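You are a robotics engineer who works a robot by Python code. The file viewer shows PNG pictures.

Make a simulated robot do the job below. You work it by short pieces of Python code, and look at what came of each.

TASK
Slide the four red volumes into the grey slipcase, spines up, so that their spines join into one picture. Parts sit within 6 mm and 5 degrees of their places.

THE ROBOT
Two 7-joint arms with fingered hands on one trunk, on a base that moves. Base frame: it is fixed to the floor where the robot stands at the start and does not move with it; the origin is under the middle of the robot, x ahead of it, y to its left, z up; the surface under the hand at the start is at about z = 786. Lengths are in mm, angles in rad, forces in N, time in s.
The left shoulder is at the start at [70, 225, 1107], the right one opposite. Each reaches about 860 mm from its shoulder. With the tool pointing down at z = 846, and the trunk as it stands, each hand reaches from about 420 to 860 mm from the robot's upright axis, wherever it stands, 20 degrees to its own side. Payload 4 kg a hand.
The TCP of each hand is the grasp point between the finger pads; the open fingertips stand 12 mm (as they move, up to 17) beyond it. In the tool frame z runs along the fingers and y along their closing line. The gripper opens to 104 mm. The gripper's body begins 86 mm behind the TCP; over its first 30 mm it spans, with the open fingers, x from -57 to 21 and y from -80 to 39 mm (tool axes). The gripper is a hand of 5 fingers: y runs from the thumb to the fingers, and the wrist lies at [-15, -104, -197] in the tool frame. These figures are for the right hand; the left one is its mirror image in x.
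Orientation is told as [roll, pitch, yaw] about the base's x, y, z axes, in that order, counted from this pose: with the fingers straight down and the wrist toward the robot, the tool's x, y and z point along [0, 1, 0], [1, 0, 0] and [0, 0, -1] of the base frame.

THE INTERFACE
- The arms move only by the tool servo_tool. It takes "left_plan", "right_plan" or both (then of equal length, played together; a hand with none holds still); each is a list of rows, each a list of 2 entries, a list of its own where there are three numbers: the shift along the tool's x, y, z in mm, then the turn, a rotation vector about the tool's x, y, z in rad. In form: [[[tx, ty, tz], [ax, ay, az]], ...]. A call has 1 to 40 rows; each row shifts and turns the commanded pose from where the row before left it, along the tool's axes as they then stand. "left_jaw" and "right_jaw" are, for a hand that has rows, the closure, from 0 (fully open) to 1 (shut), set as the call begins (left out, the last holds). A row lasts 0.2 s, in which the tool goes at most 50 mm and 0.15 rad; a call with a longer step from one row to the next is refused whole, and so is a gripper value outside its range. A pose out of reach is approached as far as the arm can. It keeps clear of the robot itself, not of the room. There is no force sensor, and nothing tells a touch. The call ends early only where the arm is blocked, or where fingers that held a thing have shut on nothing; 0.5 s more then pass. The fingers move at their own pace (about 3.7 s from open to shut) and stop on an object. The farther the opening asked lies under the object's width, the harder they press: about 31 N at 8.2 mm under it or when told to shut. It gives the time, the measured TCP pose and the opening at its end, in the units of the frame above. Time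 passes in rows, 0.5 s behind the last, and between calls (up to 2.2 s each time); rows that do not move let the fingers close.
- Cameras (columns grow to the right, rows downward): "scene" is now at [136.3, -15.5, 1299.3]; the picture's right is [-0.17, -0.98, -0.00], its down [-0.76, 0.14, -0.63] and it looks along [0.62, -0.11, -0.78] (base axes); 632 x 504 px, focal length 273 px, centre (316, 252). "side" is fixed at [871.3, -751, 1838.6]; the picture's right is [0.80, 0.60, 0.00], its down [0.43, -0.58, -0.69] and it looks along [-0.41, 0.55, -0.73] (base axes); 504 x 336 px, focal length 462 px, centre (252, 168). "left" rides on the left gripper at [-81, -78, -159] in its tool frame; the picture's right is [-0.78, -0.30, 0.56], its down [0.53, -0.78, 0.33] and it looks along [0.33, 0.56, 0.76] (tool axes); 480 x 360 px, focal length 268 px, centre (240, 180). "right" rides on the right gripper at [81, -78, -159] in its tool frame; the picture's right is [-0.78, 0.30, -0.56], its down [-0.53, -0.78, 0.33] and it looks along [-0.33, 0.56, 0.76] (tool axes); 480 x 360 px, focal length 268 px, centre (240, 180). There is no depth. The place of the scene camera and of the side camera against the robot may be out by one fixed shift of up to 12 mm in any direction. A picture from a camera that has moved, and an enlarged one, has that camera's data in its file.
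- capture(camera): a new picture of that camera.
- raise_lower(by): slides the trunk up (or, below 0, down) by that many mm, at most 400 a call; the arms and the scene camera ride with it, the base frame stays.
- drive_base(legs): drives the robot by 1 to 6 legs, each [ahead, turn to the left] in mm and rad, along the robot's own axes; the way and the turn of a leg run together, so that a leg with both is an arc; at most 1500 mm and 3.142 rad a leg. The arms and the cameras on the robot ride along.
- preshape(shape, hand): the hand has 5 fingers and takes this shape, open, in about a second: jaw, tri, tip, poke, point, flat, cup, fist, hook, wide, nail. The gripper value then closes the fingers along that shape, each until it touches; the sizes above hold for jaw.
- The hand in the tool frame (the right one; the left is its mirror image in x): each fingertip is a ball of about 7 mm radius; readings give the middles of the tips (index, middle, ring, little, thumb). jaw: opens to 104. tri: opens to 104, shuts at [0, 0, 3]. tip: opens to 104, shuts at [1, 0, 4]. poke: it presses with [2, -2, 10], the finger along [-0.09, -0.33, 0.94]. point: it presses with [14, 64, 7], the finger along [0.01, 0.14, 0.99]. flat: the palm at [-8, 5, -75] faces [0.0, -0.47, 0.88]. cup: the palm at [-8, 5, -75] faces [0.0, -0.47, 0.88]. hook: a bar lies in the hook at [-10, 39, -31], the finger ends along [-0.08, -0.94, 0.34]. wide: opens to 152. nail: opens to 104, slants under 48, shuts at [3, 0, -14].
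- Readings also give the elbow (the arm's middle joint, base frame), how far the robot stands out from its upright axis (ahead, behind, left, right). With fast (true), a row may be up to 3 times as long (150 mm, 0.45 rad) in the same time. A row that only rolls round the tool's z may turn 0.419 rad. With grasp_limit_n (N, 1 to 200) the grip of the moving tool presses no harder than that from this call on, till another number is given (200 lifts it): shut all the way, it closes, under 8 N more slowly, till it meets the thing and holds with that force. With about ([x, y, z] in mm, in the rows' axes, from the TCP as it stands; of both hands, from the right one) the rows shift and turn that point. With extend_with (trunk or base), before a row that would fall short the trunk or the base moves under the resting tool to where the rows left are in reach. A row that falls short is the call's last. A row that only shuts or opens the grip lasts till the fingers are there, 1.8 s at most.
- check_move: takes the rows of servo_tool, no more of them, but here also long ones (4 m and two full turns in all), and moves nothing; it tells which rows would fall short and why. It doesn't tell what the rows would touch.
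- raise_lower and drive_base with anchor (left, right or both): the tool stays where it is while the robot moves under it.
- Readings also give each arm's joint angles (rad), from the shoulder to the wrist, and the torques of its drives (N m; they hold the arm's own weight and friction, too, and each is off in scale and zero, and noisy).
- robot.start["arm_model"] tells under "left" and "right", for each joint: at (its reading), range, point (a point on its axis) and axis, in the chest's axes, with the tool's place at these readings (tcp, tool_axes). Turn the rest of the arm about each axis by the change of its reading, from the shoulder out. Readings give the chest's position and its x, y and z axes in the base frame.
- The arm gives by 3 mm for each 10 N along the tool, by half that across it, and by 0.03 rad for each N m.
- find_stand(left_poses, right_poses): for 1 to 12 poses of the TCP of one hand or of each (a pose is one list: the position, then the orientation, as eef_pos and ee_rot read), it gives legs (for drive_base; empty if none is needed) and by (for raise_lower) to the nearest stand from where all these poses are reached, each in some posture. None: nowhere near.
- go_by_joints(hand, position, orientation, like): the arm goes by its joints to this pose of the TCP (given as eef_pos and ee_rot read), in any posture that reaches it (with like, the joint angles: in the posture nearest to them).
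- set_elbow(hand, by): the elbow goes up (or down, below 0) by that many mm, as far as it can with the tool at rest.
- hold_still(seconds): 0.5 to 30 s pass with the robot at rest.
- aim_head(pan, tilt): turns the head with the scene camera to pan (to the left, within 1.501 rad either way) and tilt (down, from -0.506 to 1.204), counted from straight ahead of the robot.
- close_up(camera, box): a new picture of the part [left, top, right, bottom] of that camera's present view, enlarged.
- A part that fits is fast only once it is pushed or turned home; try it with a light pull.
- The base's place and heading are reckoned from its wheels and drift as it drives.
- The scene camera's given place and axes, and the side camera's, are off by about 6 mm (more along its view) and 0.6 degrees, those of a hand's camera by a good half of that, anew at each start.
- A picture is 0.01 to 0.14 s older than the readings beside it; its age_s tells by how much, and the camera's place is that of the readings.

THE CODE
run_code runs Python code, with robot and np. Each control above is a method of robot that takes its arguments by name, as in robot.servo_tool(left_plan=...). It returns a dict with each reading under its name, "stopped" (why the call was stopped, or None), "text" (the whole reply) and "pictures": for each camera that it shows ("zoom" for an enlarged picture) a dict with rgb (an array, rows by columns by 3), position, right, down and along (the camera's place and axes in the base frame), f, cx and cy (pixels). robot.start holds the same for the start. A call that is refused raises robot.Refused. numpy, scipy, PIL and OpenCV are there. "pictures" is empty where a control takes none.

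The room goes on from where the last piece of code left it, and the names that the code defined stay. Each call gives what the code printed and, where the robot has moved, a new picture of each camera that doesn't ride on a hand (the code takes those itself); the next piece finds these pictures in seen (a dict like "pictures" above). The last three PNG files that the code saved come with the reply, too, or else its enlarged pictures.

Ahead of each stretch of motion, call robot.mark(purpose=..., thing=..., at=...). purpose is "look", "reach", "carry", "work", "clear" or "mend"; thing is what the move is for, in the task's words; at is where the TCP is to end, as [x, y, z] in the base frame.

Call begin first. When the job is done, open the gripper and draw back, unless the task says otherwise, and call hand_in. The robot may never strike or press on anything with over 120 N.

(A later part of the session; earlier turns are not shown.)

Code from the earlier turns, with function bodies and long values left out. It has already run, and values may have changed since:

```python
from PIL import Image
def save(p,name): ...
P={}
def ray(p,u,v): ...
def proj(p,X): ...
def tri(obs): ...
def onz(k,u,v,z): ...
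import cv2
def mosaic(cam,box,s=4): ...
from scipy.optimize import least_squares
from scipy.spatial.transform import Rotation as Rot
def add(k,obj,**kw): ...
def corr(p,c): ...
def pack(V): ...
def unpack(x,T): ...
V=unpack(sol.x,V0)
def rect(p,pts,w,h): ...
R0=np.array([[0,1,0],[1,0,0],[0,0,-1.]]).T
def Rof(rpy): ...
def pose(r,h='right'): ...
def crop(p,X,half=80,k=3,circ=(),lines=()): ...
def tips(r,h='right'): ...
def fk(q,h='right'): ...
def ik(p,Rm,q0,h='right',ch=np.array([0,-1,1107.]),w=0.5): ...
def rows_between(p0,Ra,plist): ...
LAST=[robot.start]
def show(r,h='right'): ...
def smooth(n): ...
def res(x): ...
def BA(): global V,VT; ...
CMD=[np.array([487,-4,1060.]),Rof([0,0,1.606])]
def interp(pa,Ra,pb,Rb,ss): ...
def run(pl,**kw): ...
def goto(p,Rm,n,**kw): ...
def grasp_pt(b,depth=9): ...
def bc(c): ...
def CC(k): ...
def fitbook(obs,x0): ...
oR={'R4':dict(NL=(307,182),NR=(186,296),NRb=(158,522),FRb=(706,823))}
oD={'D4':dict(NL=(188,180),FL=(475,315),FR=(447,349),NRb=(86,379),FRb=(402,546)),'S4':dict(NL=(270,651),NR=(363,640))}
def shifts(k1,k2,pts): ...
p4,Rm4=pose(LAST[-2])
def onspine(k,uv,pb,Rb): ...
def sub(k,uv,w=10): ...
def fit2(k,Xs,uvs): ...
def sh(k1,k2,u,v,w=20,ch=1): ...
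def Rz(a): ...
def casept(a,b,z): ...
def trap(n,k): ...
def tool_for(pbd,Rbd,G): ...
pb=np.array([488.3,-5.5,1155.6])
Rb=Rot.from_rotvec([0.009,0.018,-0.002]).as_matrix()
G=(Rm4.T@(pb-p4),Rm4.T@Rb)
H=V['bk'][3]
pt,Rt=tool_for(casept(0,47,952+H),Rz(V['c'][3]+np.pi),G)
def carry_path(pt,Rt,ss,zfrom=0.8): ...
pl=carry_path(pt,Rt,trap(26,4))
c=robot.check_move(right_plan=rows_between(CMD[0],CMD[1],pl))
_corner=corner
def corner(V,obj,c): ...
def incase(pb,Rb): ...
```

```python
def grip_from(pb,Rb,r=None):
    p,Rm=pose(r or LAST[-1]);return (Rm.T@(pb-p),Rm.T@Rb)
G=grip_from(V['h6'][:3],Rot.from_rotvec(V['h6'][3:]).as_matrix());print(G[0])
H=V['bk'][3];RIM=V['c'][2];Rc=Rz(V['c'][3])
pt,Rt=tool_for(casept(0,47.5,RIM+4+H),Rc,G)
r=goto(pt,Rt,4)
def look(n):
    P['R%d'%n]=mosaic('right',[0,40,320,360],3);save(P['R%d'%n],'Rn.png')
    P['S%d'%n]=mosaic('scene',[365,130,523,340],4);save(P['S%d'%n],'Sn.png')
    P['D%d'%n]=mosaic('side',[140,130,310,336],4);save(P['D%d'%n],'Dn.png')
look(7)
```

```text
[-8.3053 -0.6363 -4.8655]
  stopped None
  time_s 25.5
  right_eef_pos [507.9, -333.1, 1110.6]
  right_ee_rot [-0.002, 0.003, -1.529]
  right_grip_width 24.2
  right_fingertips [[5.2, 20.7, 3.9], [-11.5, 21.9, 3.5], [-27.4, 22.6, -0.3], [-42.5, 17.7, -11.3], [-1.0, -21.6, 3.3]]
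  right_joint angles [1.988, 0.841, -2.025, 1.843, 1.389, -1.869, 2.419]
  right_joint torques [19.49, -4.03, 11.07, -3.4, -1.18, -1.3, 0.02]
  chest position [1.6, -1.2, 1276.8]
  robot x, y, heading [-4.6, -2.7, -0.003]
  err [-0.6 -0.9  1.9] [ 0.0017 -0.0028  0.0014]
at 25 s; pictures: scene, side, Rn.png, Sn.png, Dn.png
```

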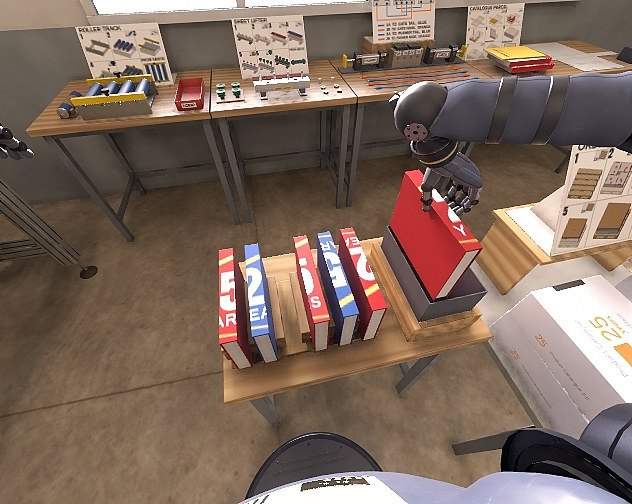

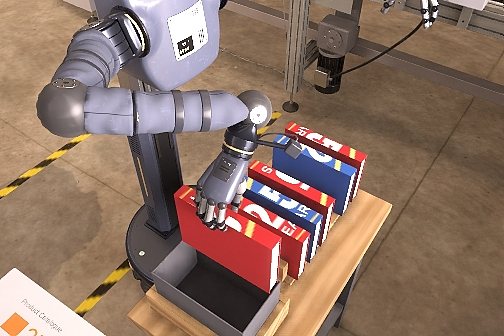

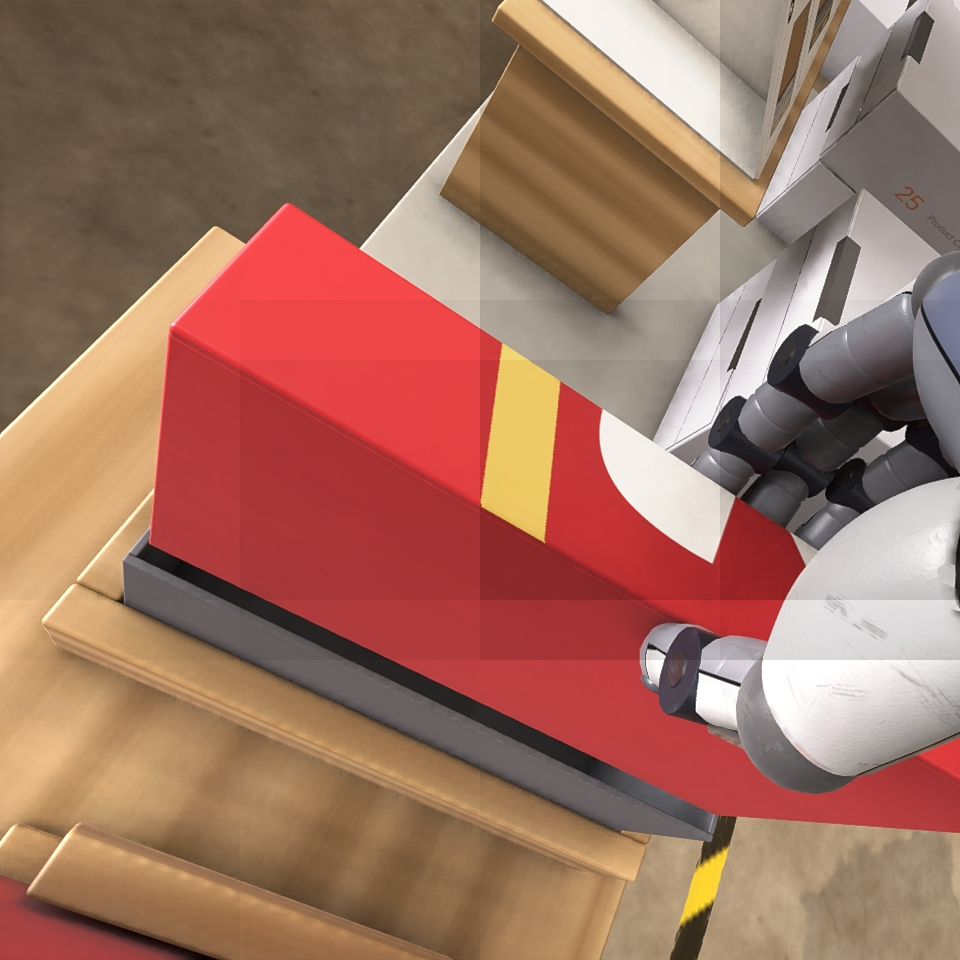

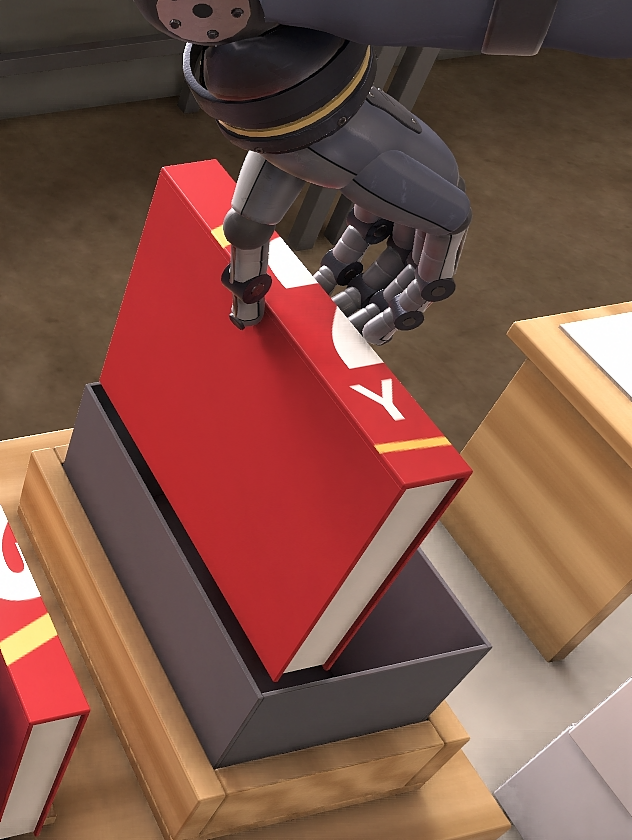

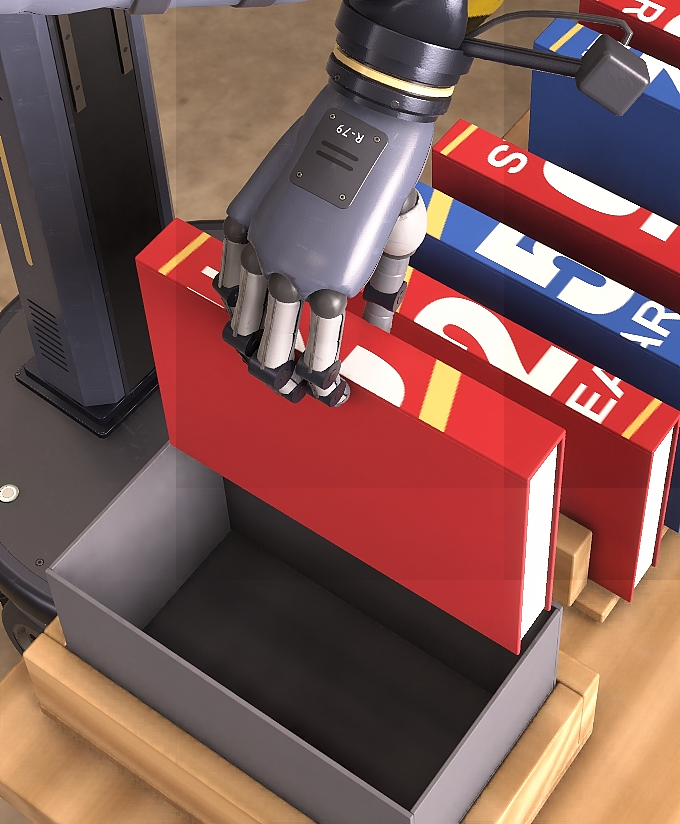

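```python
def fitrel(n,R,S,D,Rcase=None,Scase=dict(FL=(85,384),NL=(259,697),NR=(492,646)),Dcase=dict(NR=(45,571),FL=(562,608))):
    ks=['R%d'%n,'S%d'%n,'D%d'%n];ob=[R,S,D];oc=[Rcase or {},Scase,Dcase]
    def f(x):
        Rb=Rot.from_rotvec(x[3:6]).as_matrix();r=[]
        for i,k in enumerate(ks):
            if k not in P: continue
            C=corr(P[k],V[P[k]['cam']]+x[6+6*i:12+6*i])
            for c,uv in ob[i].items():r+=list(proj(C,x[:3]+Rb@bc(c))-uv)
            for c,uv in oc[i].items():r+=list(proj(C,corner(V,'c',c))-uv)
        for i in range(3):r+=list(x[6+6*i:9+6*i]/.5)+list(x[9+6*i:12+6*i]/.0012)
        return np.array(r)
    p,_=pose(LAST[-1]);s=least_squares(f,np.r_[p,0,0,.04,np.zeros(18)],x_scale='jac')
    print('book',s.x[:6],'res',s.fun[:-18].round(1))
    pb,Rb=s.x[:3],Rot.from_rotvec(s.x[3:6]).as_matrix();incase(pb,Rb);print('  in hand',grip_from(pb,Rb)[0]);return pb,Rb
pb,Rb=fitrel(7,dict(FR=(287,202),FL=(170,326),FLb=(150,542),NLb=(713,813)),dict(FL=(162,167),FR=(215,159),NL=(403,488),NR=(473,472),FLb=(99,384),NLb=(276,681),NRb=(328,669)),dict(NL=(177,217),NR=(135,258),FL=(566,428),FR=(528,479),NRb=(170,443),FRb=(518,655)),Rcase=dict(FL=(122,560),NL=(711,841)))
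```

```text
book [ 501.11   -333.2423 1114.3967    0.0016   -0.0003    0.0471] res [ 0.1  0.5 -0.1 -0.4 -0.5  0.7  1.4  0.   0.2  0.3 -0.5 -0.8 -0.7  1.   0.4  0.8  0.6 -1.8 -0.9  0.2  0.8 -3.1 -2.   1.   0.7  0.6  1.2  0.2  0.7
  0.7 -0.4  0.2 -0.7 -0.  -0.2 -0.8 -0.5  0.8  0.1 -1.   0.2  2.1 -0.5  0.7  0.6 -0.6  0.9 -1.1]
   FL [ 120.2   63.7 1114.5]   FR [ 120.4   30.6 1114.4]   NL [-118.8   61.8 1114.4]   NR [-118.5   28.6 1114.3]
   FLb [120.2  64.  945.3]   FRb [120.5  30.8 945.3]   NLb [-118.8   62.   945.2]   NRb [-118.5   28.8  945.2]
  in hand [-6.7976 -0.1529 -3.7826]
at 25 s; pictures: none, as the robot has not moved
```

```python
def redmask(rgb):
    a=rgb.astype(int);return (a[...,0]>1.7*a[...,1]+10)&(a[...,0]>60)
def endpts():
    z=robot.close_up(camera='right',box=[20,80,180,200])['pictures']['zoom']
    m=redmask(z['rgb']).astype(np.uint8);m=cv2.morphologyEx(m,cv2.MORPH_OPEN,np.ones((2,2),np.uint8))
    n,lab,st,_=cv2.connectedComponentsWithStats(m);m=lab==1+np.argmax(st[1:,4])
    vs,us=np.nonzero(m);i=vs==vs.min()
    return np.array([us[i].mean()+60,vs.min()+120])
e0=endpts();print(e0)
off=np.array([-0.8,0,0])
pA=CMD[0]+off+[0,0,-16];RA=Rz(-0.009)@CMD[1]
pl=[(CMD[0]+off+[0,0,-1],RA),(CMD[0]+off+[0,0,-4],RA),(CMD[0]+off+[0,0,-9],RA),(pA,RA)]
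r=run(pl);e1=endpts();print(e1)
look(8)
```

```text
[289. 204.]
  stopped None
  time_s 27.4
  right_eef_pos [507.0, -332.1, 1093.9]
  right_ee_rot [-0.002, 0.003, -1.537]
  right_grip_width 24.1
  right_fingertips [[5.2, 20.7, 3.9], [-11.5, 21.9, 3.5], [-27.8, 22.6, 0.5], [-42.5, 17.7, -11.3], [-1.0, -21.6, 3.3]]
  right_joint angles [1.958, 0.84, -2.028, 1.848, 1.375, -1.855, 2.449]
  right_joint torques [20.59, -3.56, 11.18, -2.83, -0.99, -1.48, 0.06]
  chest position [2.2, -1.3, 1276.7]
  robot x, y, heading [-4.6, -2.7, -0.003]
  err [-0.7  0.1  1.2] [ 0.0017 -0.0028  0.0024]
[289.5 201. ]
at 27 s; pictures: scene, side, Rn.png, Sn.png, Dn.png
```

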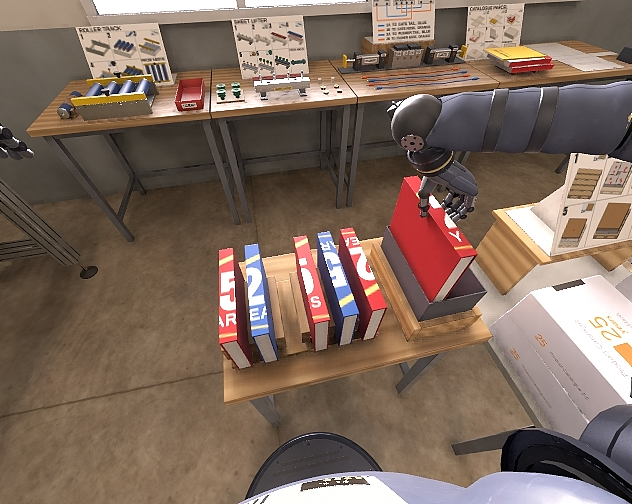

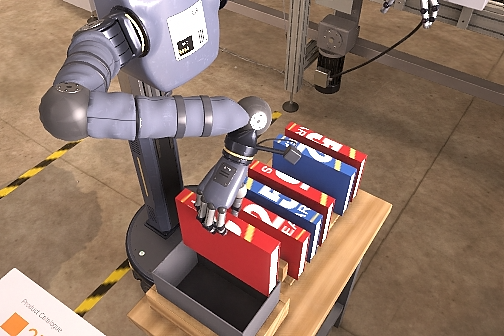

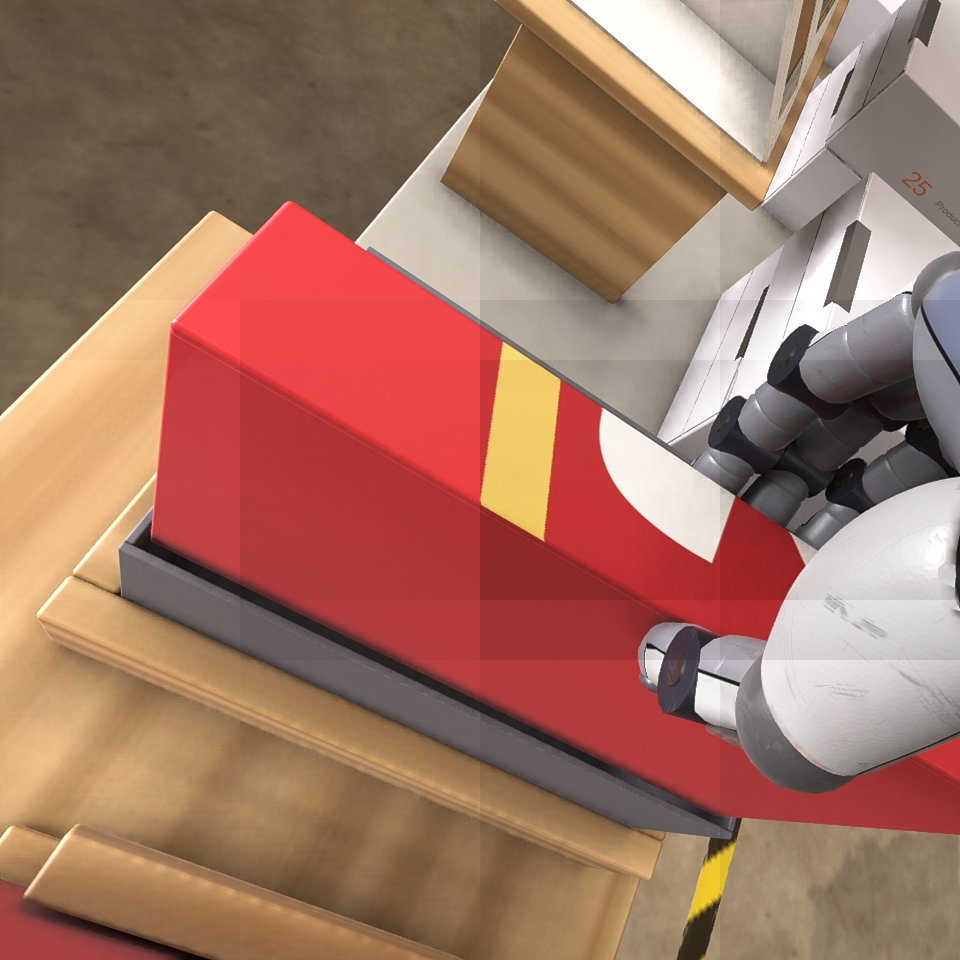

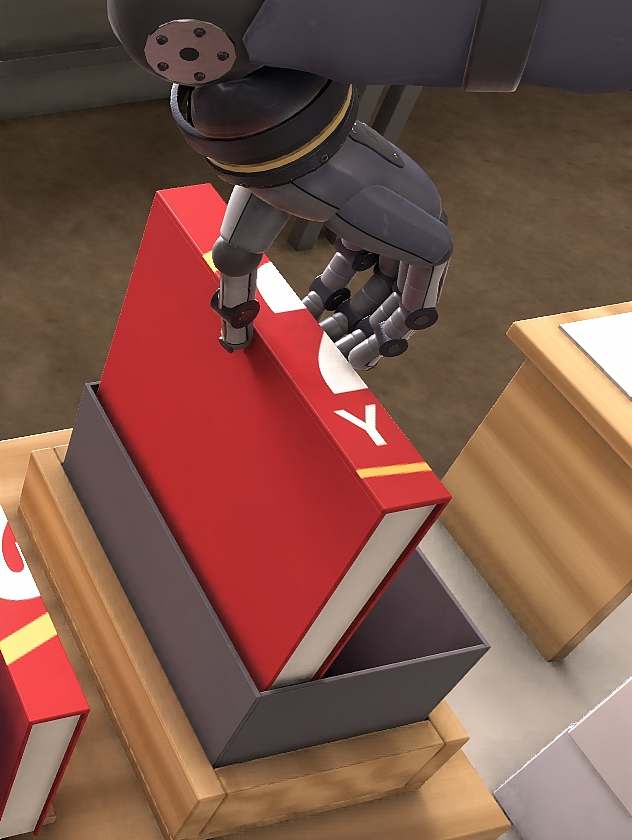

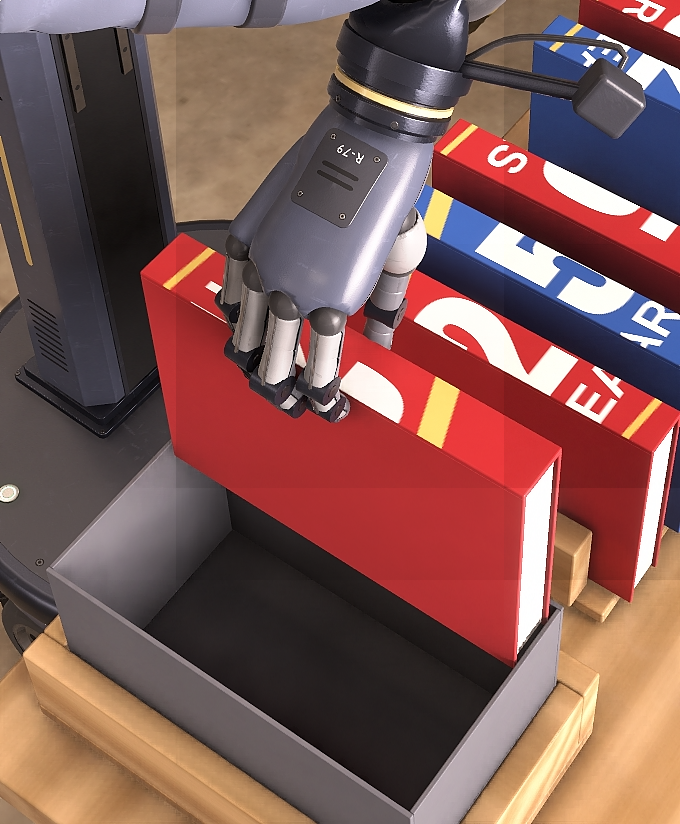

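```python
pb,Rb=fitrel(8,dict(FR=(289,200),FL=(171,323)),dict(FL=(158,190),FR=(210,183),NL=(383,512),NR=(452,497)),dict(NL=(182,233),NR=(140,274),FL=(561,446),FR=(524,497),NRb=(175,455),FRb=(514,667)),Rcase=dict(FL=(119,548),NL=(735,839),FR=(369,247)))
FLOOR=V['c'][6]
pt=CMD[0]+Rc@[0,4.5,0];pt[2]=FLOOR+H-4.5-1.0
print(pt)
r=run(interp(CMD[0],CMD[1],pt,CMD[1],smooth(12)))
look(9)
```

```text
book [ 499.9901 -331.8711 1099.0401    0.0083   -0.0011    0.0331] res [ 0.2  0.4 -0.  -0.5  1.6  1.6 -1.3 -2.3 -0.5  0.1 -1.6  0.5 -0.2  0.1  0.9 -1.2 -0.4  1.1  1.4 -0.6  0.5  0.3 -0.3 -0.  -1.  -0.2 -0.4 -1.4  0.3
  1.3 -0.4 -1.   0.5  0.3  1.   1.1 -0.1  0.4  0.1 -0.5]
   FL [ 119.3   63.5 1099.3]   FR [ 119.1   30.3 1099.1]   NL [-119.6   64.8 1099. ]   NR [-119.8   31.6 1098.8]
   FLb [119.5  64.9 930.2]   FRb [119.4  31.7 929.9]   NLb [-119.4   66.2  929.9]   NRb [-119.6   33.   929.6]
  in hand [-7.0085 -0.481  -5.1246]
[ 507.574  -327.7251  961.8552]
  stopped None
  time_s 30.4
  right_eef_pos [506.1, -325.7, 960.3]
  right_ee_rot [-0.007, 0.004, -1.532]
  right_grip_width 24.1
  right_fingertips [[5.2, 20.7, 3.9], [-11.5, 21.9, 3.5], [-28.5, 20.7, -0.1], [-42.5, 17.7, -11.3], [0.3, -21.5, 3.0]]
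  right_joint angles [1.716, 0.768, -2.136, 1.785, 1.222, -1.639, 2.594]
  right_joint torques [20.58, -1.59, 10.06, -1.08, -0.81, -1.38, 0.13]
  chest position [0.8, -0.4, 1277.7]
  robot x, y, heading [-4.6, -2.7, -0.003]
  err [-1.5  2.  -1.6] [0.0025 0.0022 0.0074]
at 30 s; pictures: scene, side, Rn.png, Sn.png, Dn.png
```

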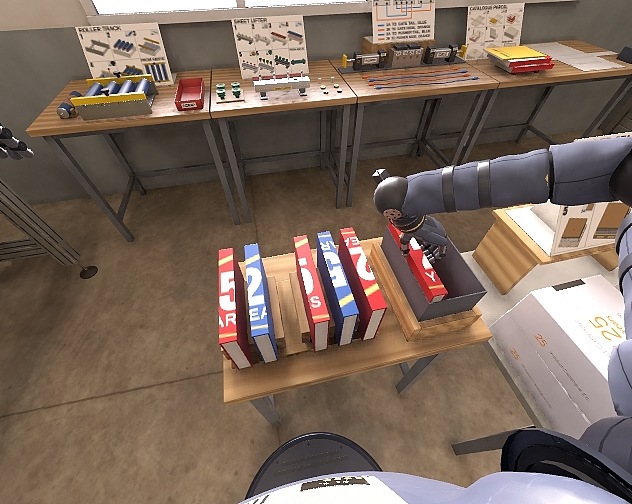

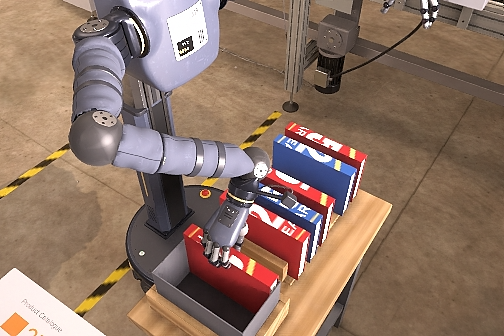

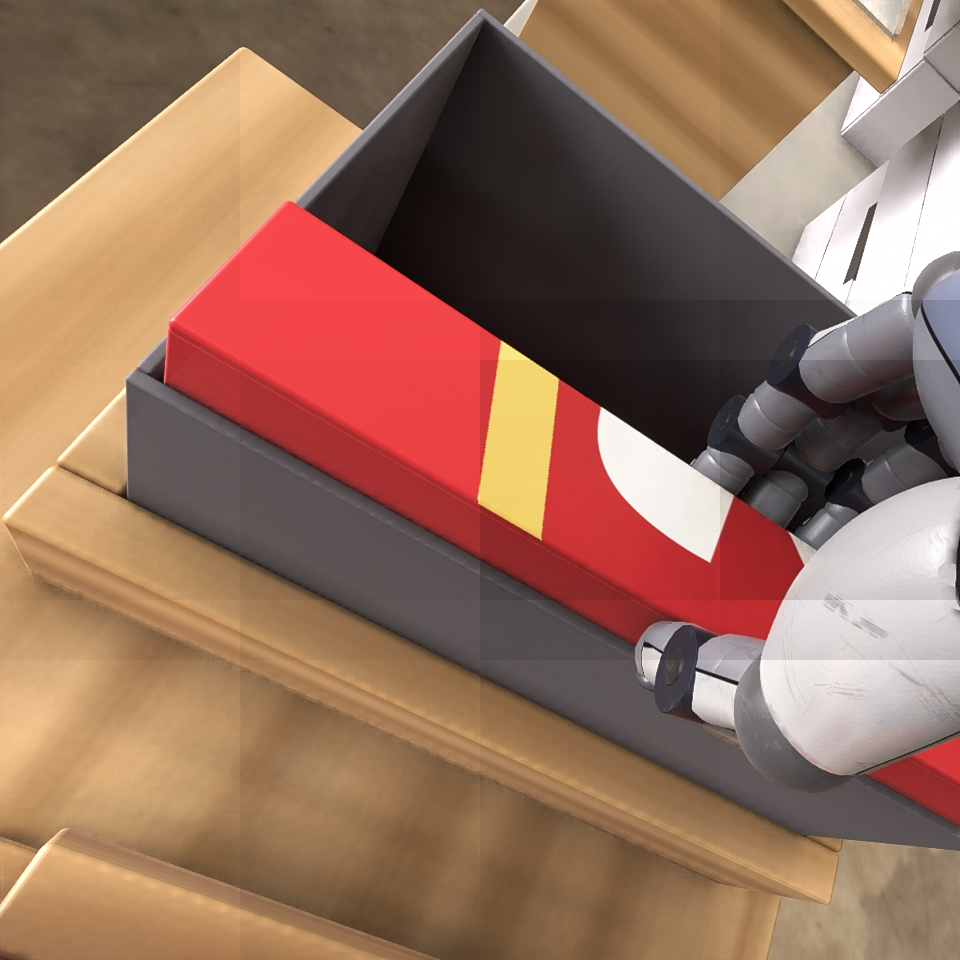

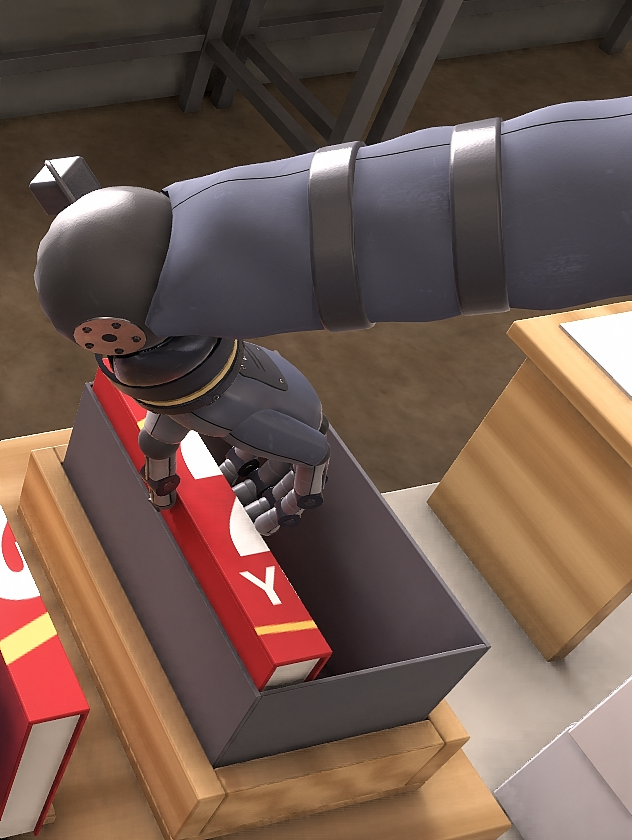

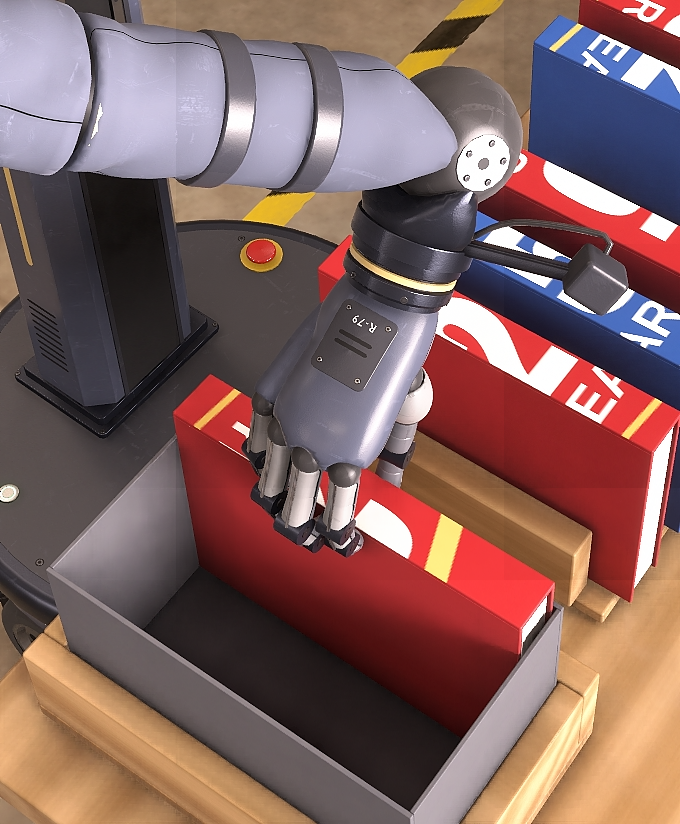

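```python
pb,Rb=fitrel(9,dict(FR=(289,200),FL=(168,321)),dict(NL=(274,666),NR=(332,652)),dict(NL=(211,374),NR=(173,411),FL=(554,585),FR=(520,630),NRb=(199,567)),Rcase=dict(FL=(126,377),FR=(481,8)))
im=crop(P['D9'],(200,570),60,6);im2=crop(P['D9'],(440,700),60,6)
Image.fromarray((255*(np.hstack([im,im2])/255.)**0.5).astype(np.uint8)).save('t.png')
```

```text
book [ 499.6568 -326.7365  966.8389   -0.0067    0.0086    0.0281] res [-0.7 -0.4  0.6  0.1  1.1  0.6 -1.  -0.7 -0.1 -0.8 -0.8  1.2  1.  -0.4  0.6  0.2 -0.3 -0.3 -0.4 -0.1  0.2  0.8  0.3 -0.6 -0.   0.1 -0.9 -0.6  0.2
  0.4  0.5 -0.2]
   FL [119.3  68.  965.7]   FR [118.9  34.8 965.9]   NL [-119.7   70.6  967.8]   NR [-120.    37.4  968. ]
   FLb [117.8  66.9 796.6]   FRb [117.4  33.8 796.8]   NLb [-121.2   69.5  798.6]   NRb [-121.5   36.3  798.9]
  in hand [-6.5242  0.7597 -6.4965]
at 30 s; pictures: t.png
```

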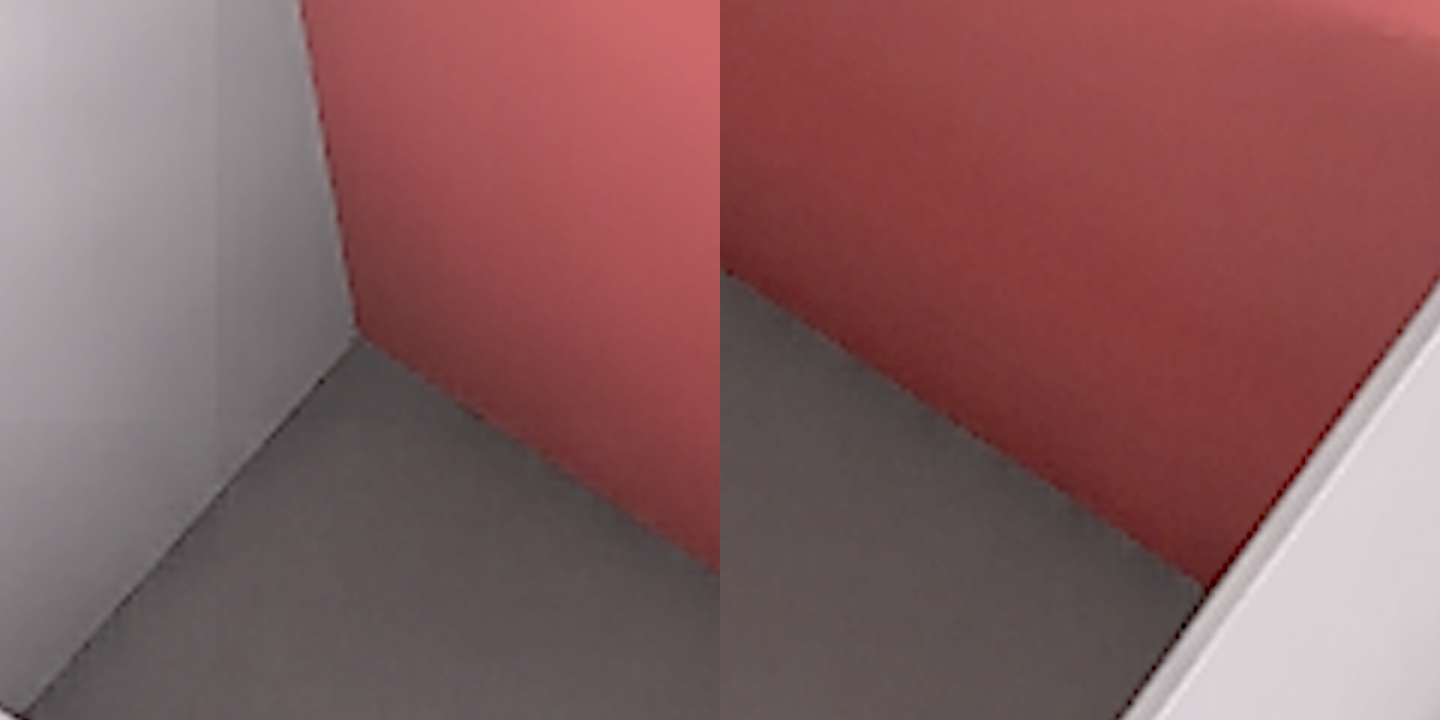

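```python
Rg=Rof([0,0,np.pi/2+0.037])
def sstep(u):u=np.clip(u,0,1);return u*u*(3-2*u)
def hop(pt,Rt,n,zc=1015,up=5,dn=8,lead=3,tail=5,k=3):
    e0=Rot.from_matrix(CMD[1]@R0.T).as_euler('xyz');e1=Rot.from_matrix(Rt@R0.T).as_euler('xyz')
    ss=np.r_[np.zeros(lead),trap(n,k),np.ones(tail)];N=len(ss);pl=[]
    for i,s in enumerate(ss,1):
        p=CMD[0]+(pt-CMD[0])*s
        p[2]=CMD[0][2]+(zc-CMD[0][2])*sstep(i/up)+(pt[2]-zc)*sstep((i-(N-dn))/dn)
        pl.append((p,Rof(e0+(e1-e0)*s)))
    return pl
OPEN=1-39/104
robot.mark(purpose='clear',thing='red volume Y',at=[507,-328,1015])
r=run([(CMD[0].copy(),CMD[1])]*2,right_jaw=OPEN)
g=grasp_pt('b6',7);print(g)
if r['right_grip_width']>37:
    robot.mark(purpose='reach',thing='red volume EA',at=g.tolist())
    r=run(hop(g,Rg,25))
    P['R10']=mosaic('right',[0,40,320,360],3);save(P['R10'],'Rn.png')
    P['S10']=mosaic('scene',[300,200,500,350],4);save(P['S10'],'Sn.png')
    P['D10']=mosaic('side',[140,130,310,336],4);save(P['D10'],'Dn.png')
```

```text
stopped None
  time_s 32.5
  right_eef_pos [506.0, -327.8, 960.3]
  right_ee_rot [-0.005, 0.002, -1.54]
  right_grip_width 39.6
  right_fingertips [[5.7, 26.7, 3.7], [-10.8, 26.5, 3.1], [-27.8, 27.5, 1.1], [-43.4, 29.2, -12.3], [-0.8, -28.5, 2.8]]
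  right_joint angles [1.709, 0.764, -2.133, 1.772, 1.225, -1.639, 2.592]
  right_joint torques [16.39, -1.63, 7.25, -1.47, -0.39, -0.62, -0.06]
  chest position [0.4, 0.4, 1277.7]
  robot x, y, heading [-4.6, -2.7, -0.003]
  err [-1.6 -0.1 -1.6] [ 0.0006  0.0001 -0.0006]
[ 490.6855 -190.1976  955.8333]
  stopped None
  time_s 39.5
  right_eef_pos [490.7, -190.9, 956.3]
  right_ee_rot [-0.003, -0.003, 1.614]
  right_grip_width 38.8
  right_fingertips [[5.7, 26.7, 3.7], [-10.8, 26.0, 4.7], [-27.8, 27.5, 1.1], [-43.4, 29.2, -12.3], [-0.8, -28.5, 2.8]]
  right_joint angles [1.555, 0.922, -1.93, 1.66, 2.176, -0.857, -1.213]
  right_joint torques [15.9, -0.03, 8.59, 0.51, 0.47, 0.41, 0.04]
  chest position [0.5, 0.3, 1277.4]
  robot x, y, heading [-4.6, -2.7, -0.003]
  err [ 0.  -0.7  0.5] [ 0.0031 -0.0029  0.0062]
at 39 s; pictures: scene, side, Rn.png, Sn.png, Dn.png
```

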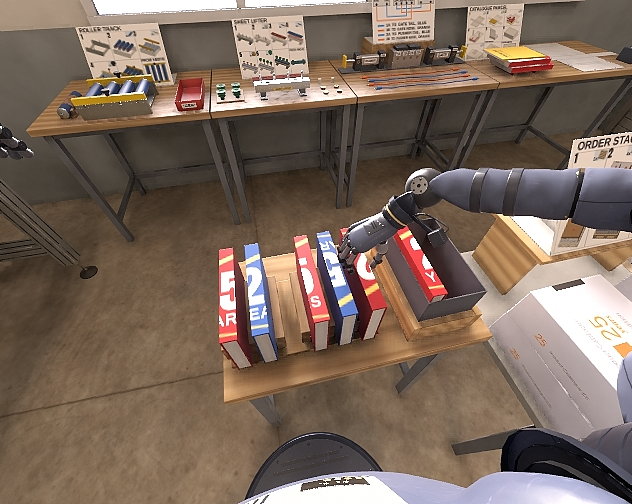

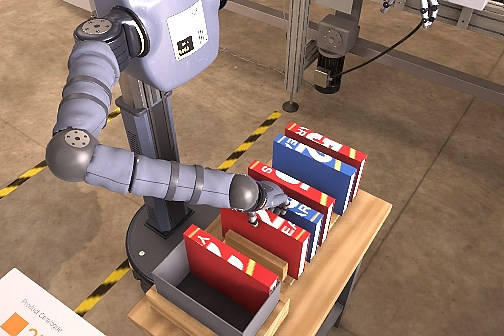

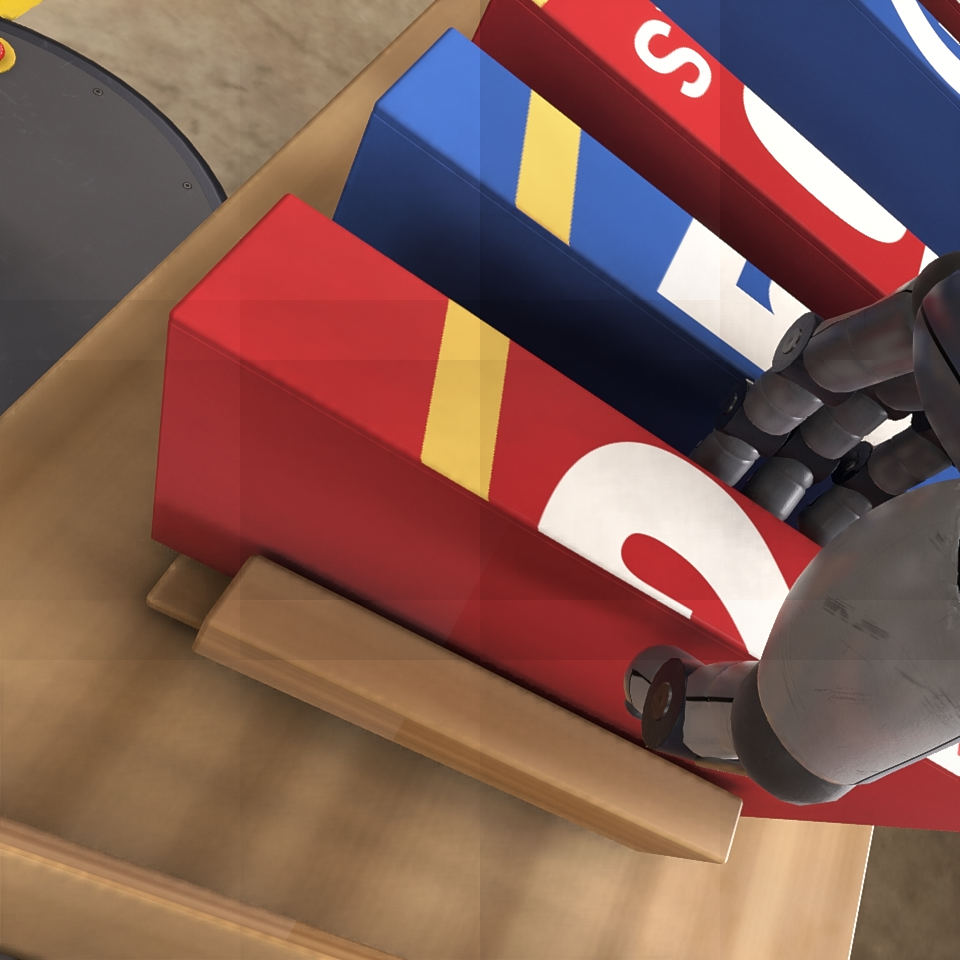

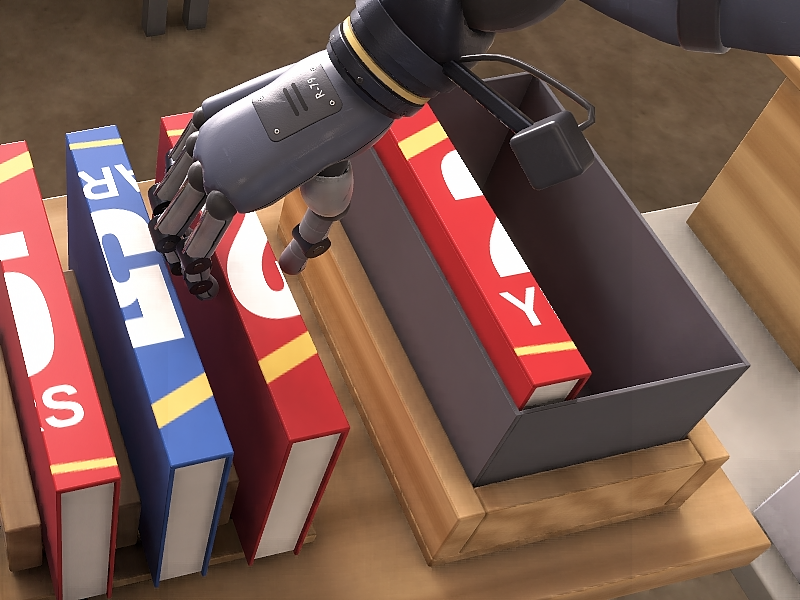

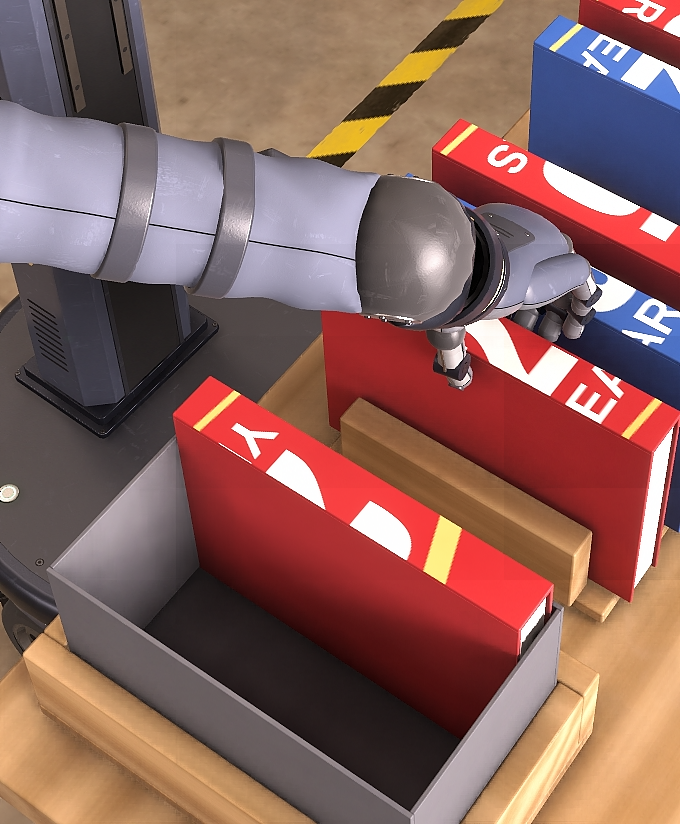

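```python
pY,RY=fitrel(10,{},dict(NL=(534,386),NR=(591,373)),dict(NL=(211,375),NR=(173,413),FL=(553,586),FR=(518,630),NRb=(200,568)),Scase=dict(NL=(518,416),NR=(750,365)))
def carry(pt,Rt,n,zc=1152,up=11,lead=9,dn=6,tail=4,k=3):
    return hop(pt,Rt,n,zc=zc,up=up,dn=dn,lead=lead,tail=tail,k=k)
r=run([(CMD[0].copy(),CMD[1])]*2,right_jaw=1.0)
pt=casept(6.5,10,RIM+6+H-5);Rt=Rof([-0.004,0.003,-np.pi/2+V['c'][3]])
pl=carry(pt,Rt,25)
for p_,R_ in pl[6:12]+pl[-8:]:print(p_.round(),Rot.from_matrix(R_@R0.T).as_euler('xyz')[2].round(2))
c=robot.check_move(right_plan=rows_between(CMD[0],CMD[1],pl));print(c['text'])
if 'every row' in c['text'] and 20<r['right_grip_width']<34:
    robot.mark(purpose='carry',thing='red volume EA',at=casept(6.5,18,978).tolist())
    r=run(pl);look(11)
```

```text
book [ 499.5098 -327.7737  966.9854   -0.0043   -0.0004    0.0233] res [-0.6 -0.9 -0.3  0.5  0.8  0.2  0.5  0.  -0.7  0.1 -0.3 -0.  -0.2 -0.9  0.1  0.8 -0.2  0.1  0.4  0.2  0.7 -0.4]
   FL [119.2  66.4 967. ]   FR [118.6  33.2 967.1]   NL [-119.8   70.1  966.9]   NR [-120.3   36.9  967. ]
   FLb [119.2  65.7 797.8]   FRb [118.7  32.5 798. ]   NLb [-119.8   69.4  797.7]   NRb [-120.3   36.2  797.9]
  in hand [  -2.9233 -137.0938  -11.088 ]
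  stopped None
  time_s 40.7
  right_eef_pos [490.2, -190.1, 955.7]
  right_ee_rot [-0.003, 0.0, 1.617]
  right_grip_width 23.7
  right_fingertips [[6.0, 21.2, 3.8], [-10.8, 20.8, 3.9], [-27.2, 20.8, 0.0], [-42.2, 17.0, -11.8], [-0.2, -22.6, 2.5]]
  right_joint angles [1.555, 0.92, -1.93, 1.658, 2.176, -0.86, -1.218]
  right_joint torques [15.71, 0.33, 9.03, -0.79, 0.43, 0.29, 0.1]
  chest position [0.3, 0.8, 1277.4]
  robot x, y, heading [-4.6, -2.7, -0.003]
  err [-0.5  0.1 -0.1] [ 0.0001 -0.003   0.0092]
[ 491. -190. 1093.] 1.61
[ 491. -190. 1116.] 1.61
[ 491. -190. 1135.] 1.61
[ 491. -192. 1147.] 1.58
[ 491. -196. 1152.] 1.51
[ 492. -202. 1152.] 1.39
[ 507. -357. 1152.] -1.32
[ 508. -364. 1152.] -1.44
[ 508. -368. 1149.] -1.51
[ 508. -369. 1141.] -1.53
[ 508. -369. 1131.] -1.53
[ 508. -369. 1121.] -1.53
[ 508. -369. 1114.] -1.53
[ 508. -369. 1111.] -1.53
every row is in reach
right fingertips at the last pose, as now bent (base frame): [[515.0, -390.0, 1106.0], [498.0, -391.0, 1106.0], [482.0, -391.0, 1110.0], [467.0, -388.0, 1122.0], [507.0, -347.0, 1107.0]]
  stopped None
  time_s 49.2
  right_eef_pos [509.0, -370.2, 1109.3]
  right_ee_rot [-0.005, 0.003, -1.53]
  right_grip_width 22.1
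  right_fingertips [[4.0, 21.2, 4.1], [-10.8, 20.8, 3.9], [-28.0, 21.3, 0.4], [-42.0, 17.3, -12.2], [-0.2, -22.6, 2.5]]
  right_joint angles [2.065, 0.902, -2.128, 1.833, 1.37, -1.81, 2.342]
  right_joint torques [19.77, -5.19, 10.83, -3.47, -1.12, -1.37, 0.06]
  chest position [1.8, -1.9, 1277.1]
  robot x, y, heading [-4.6, -2.7, -0.003]
  err [ 0.8 -1.1 -1.3] [-0.      0.001   0.0021]
at 49 s; pictures: scene, side, Rn.png, Sn.png, Dn.png
```

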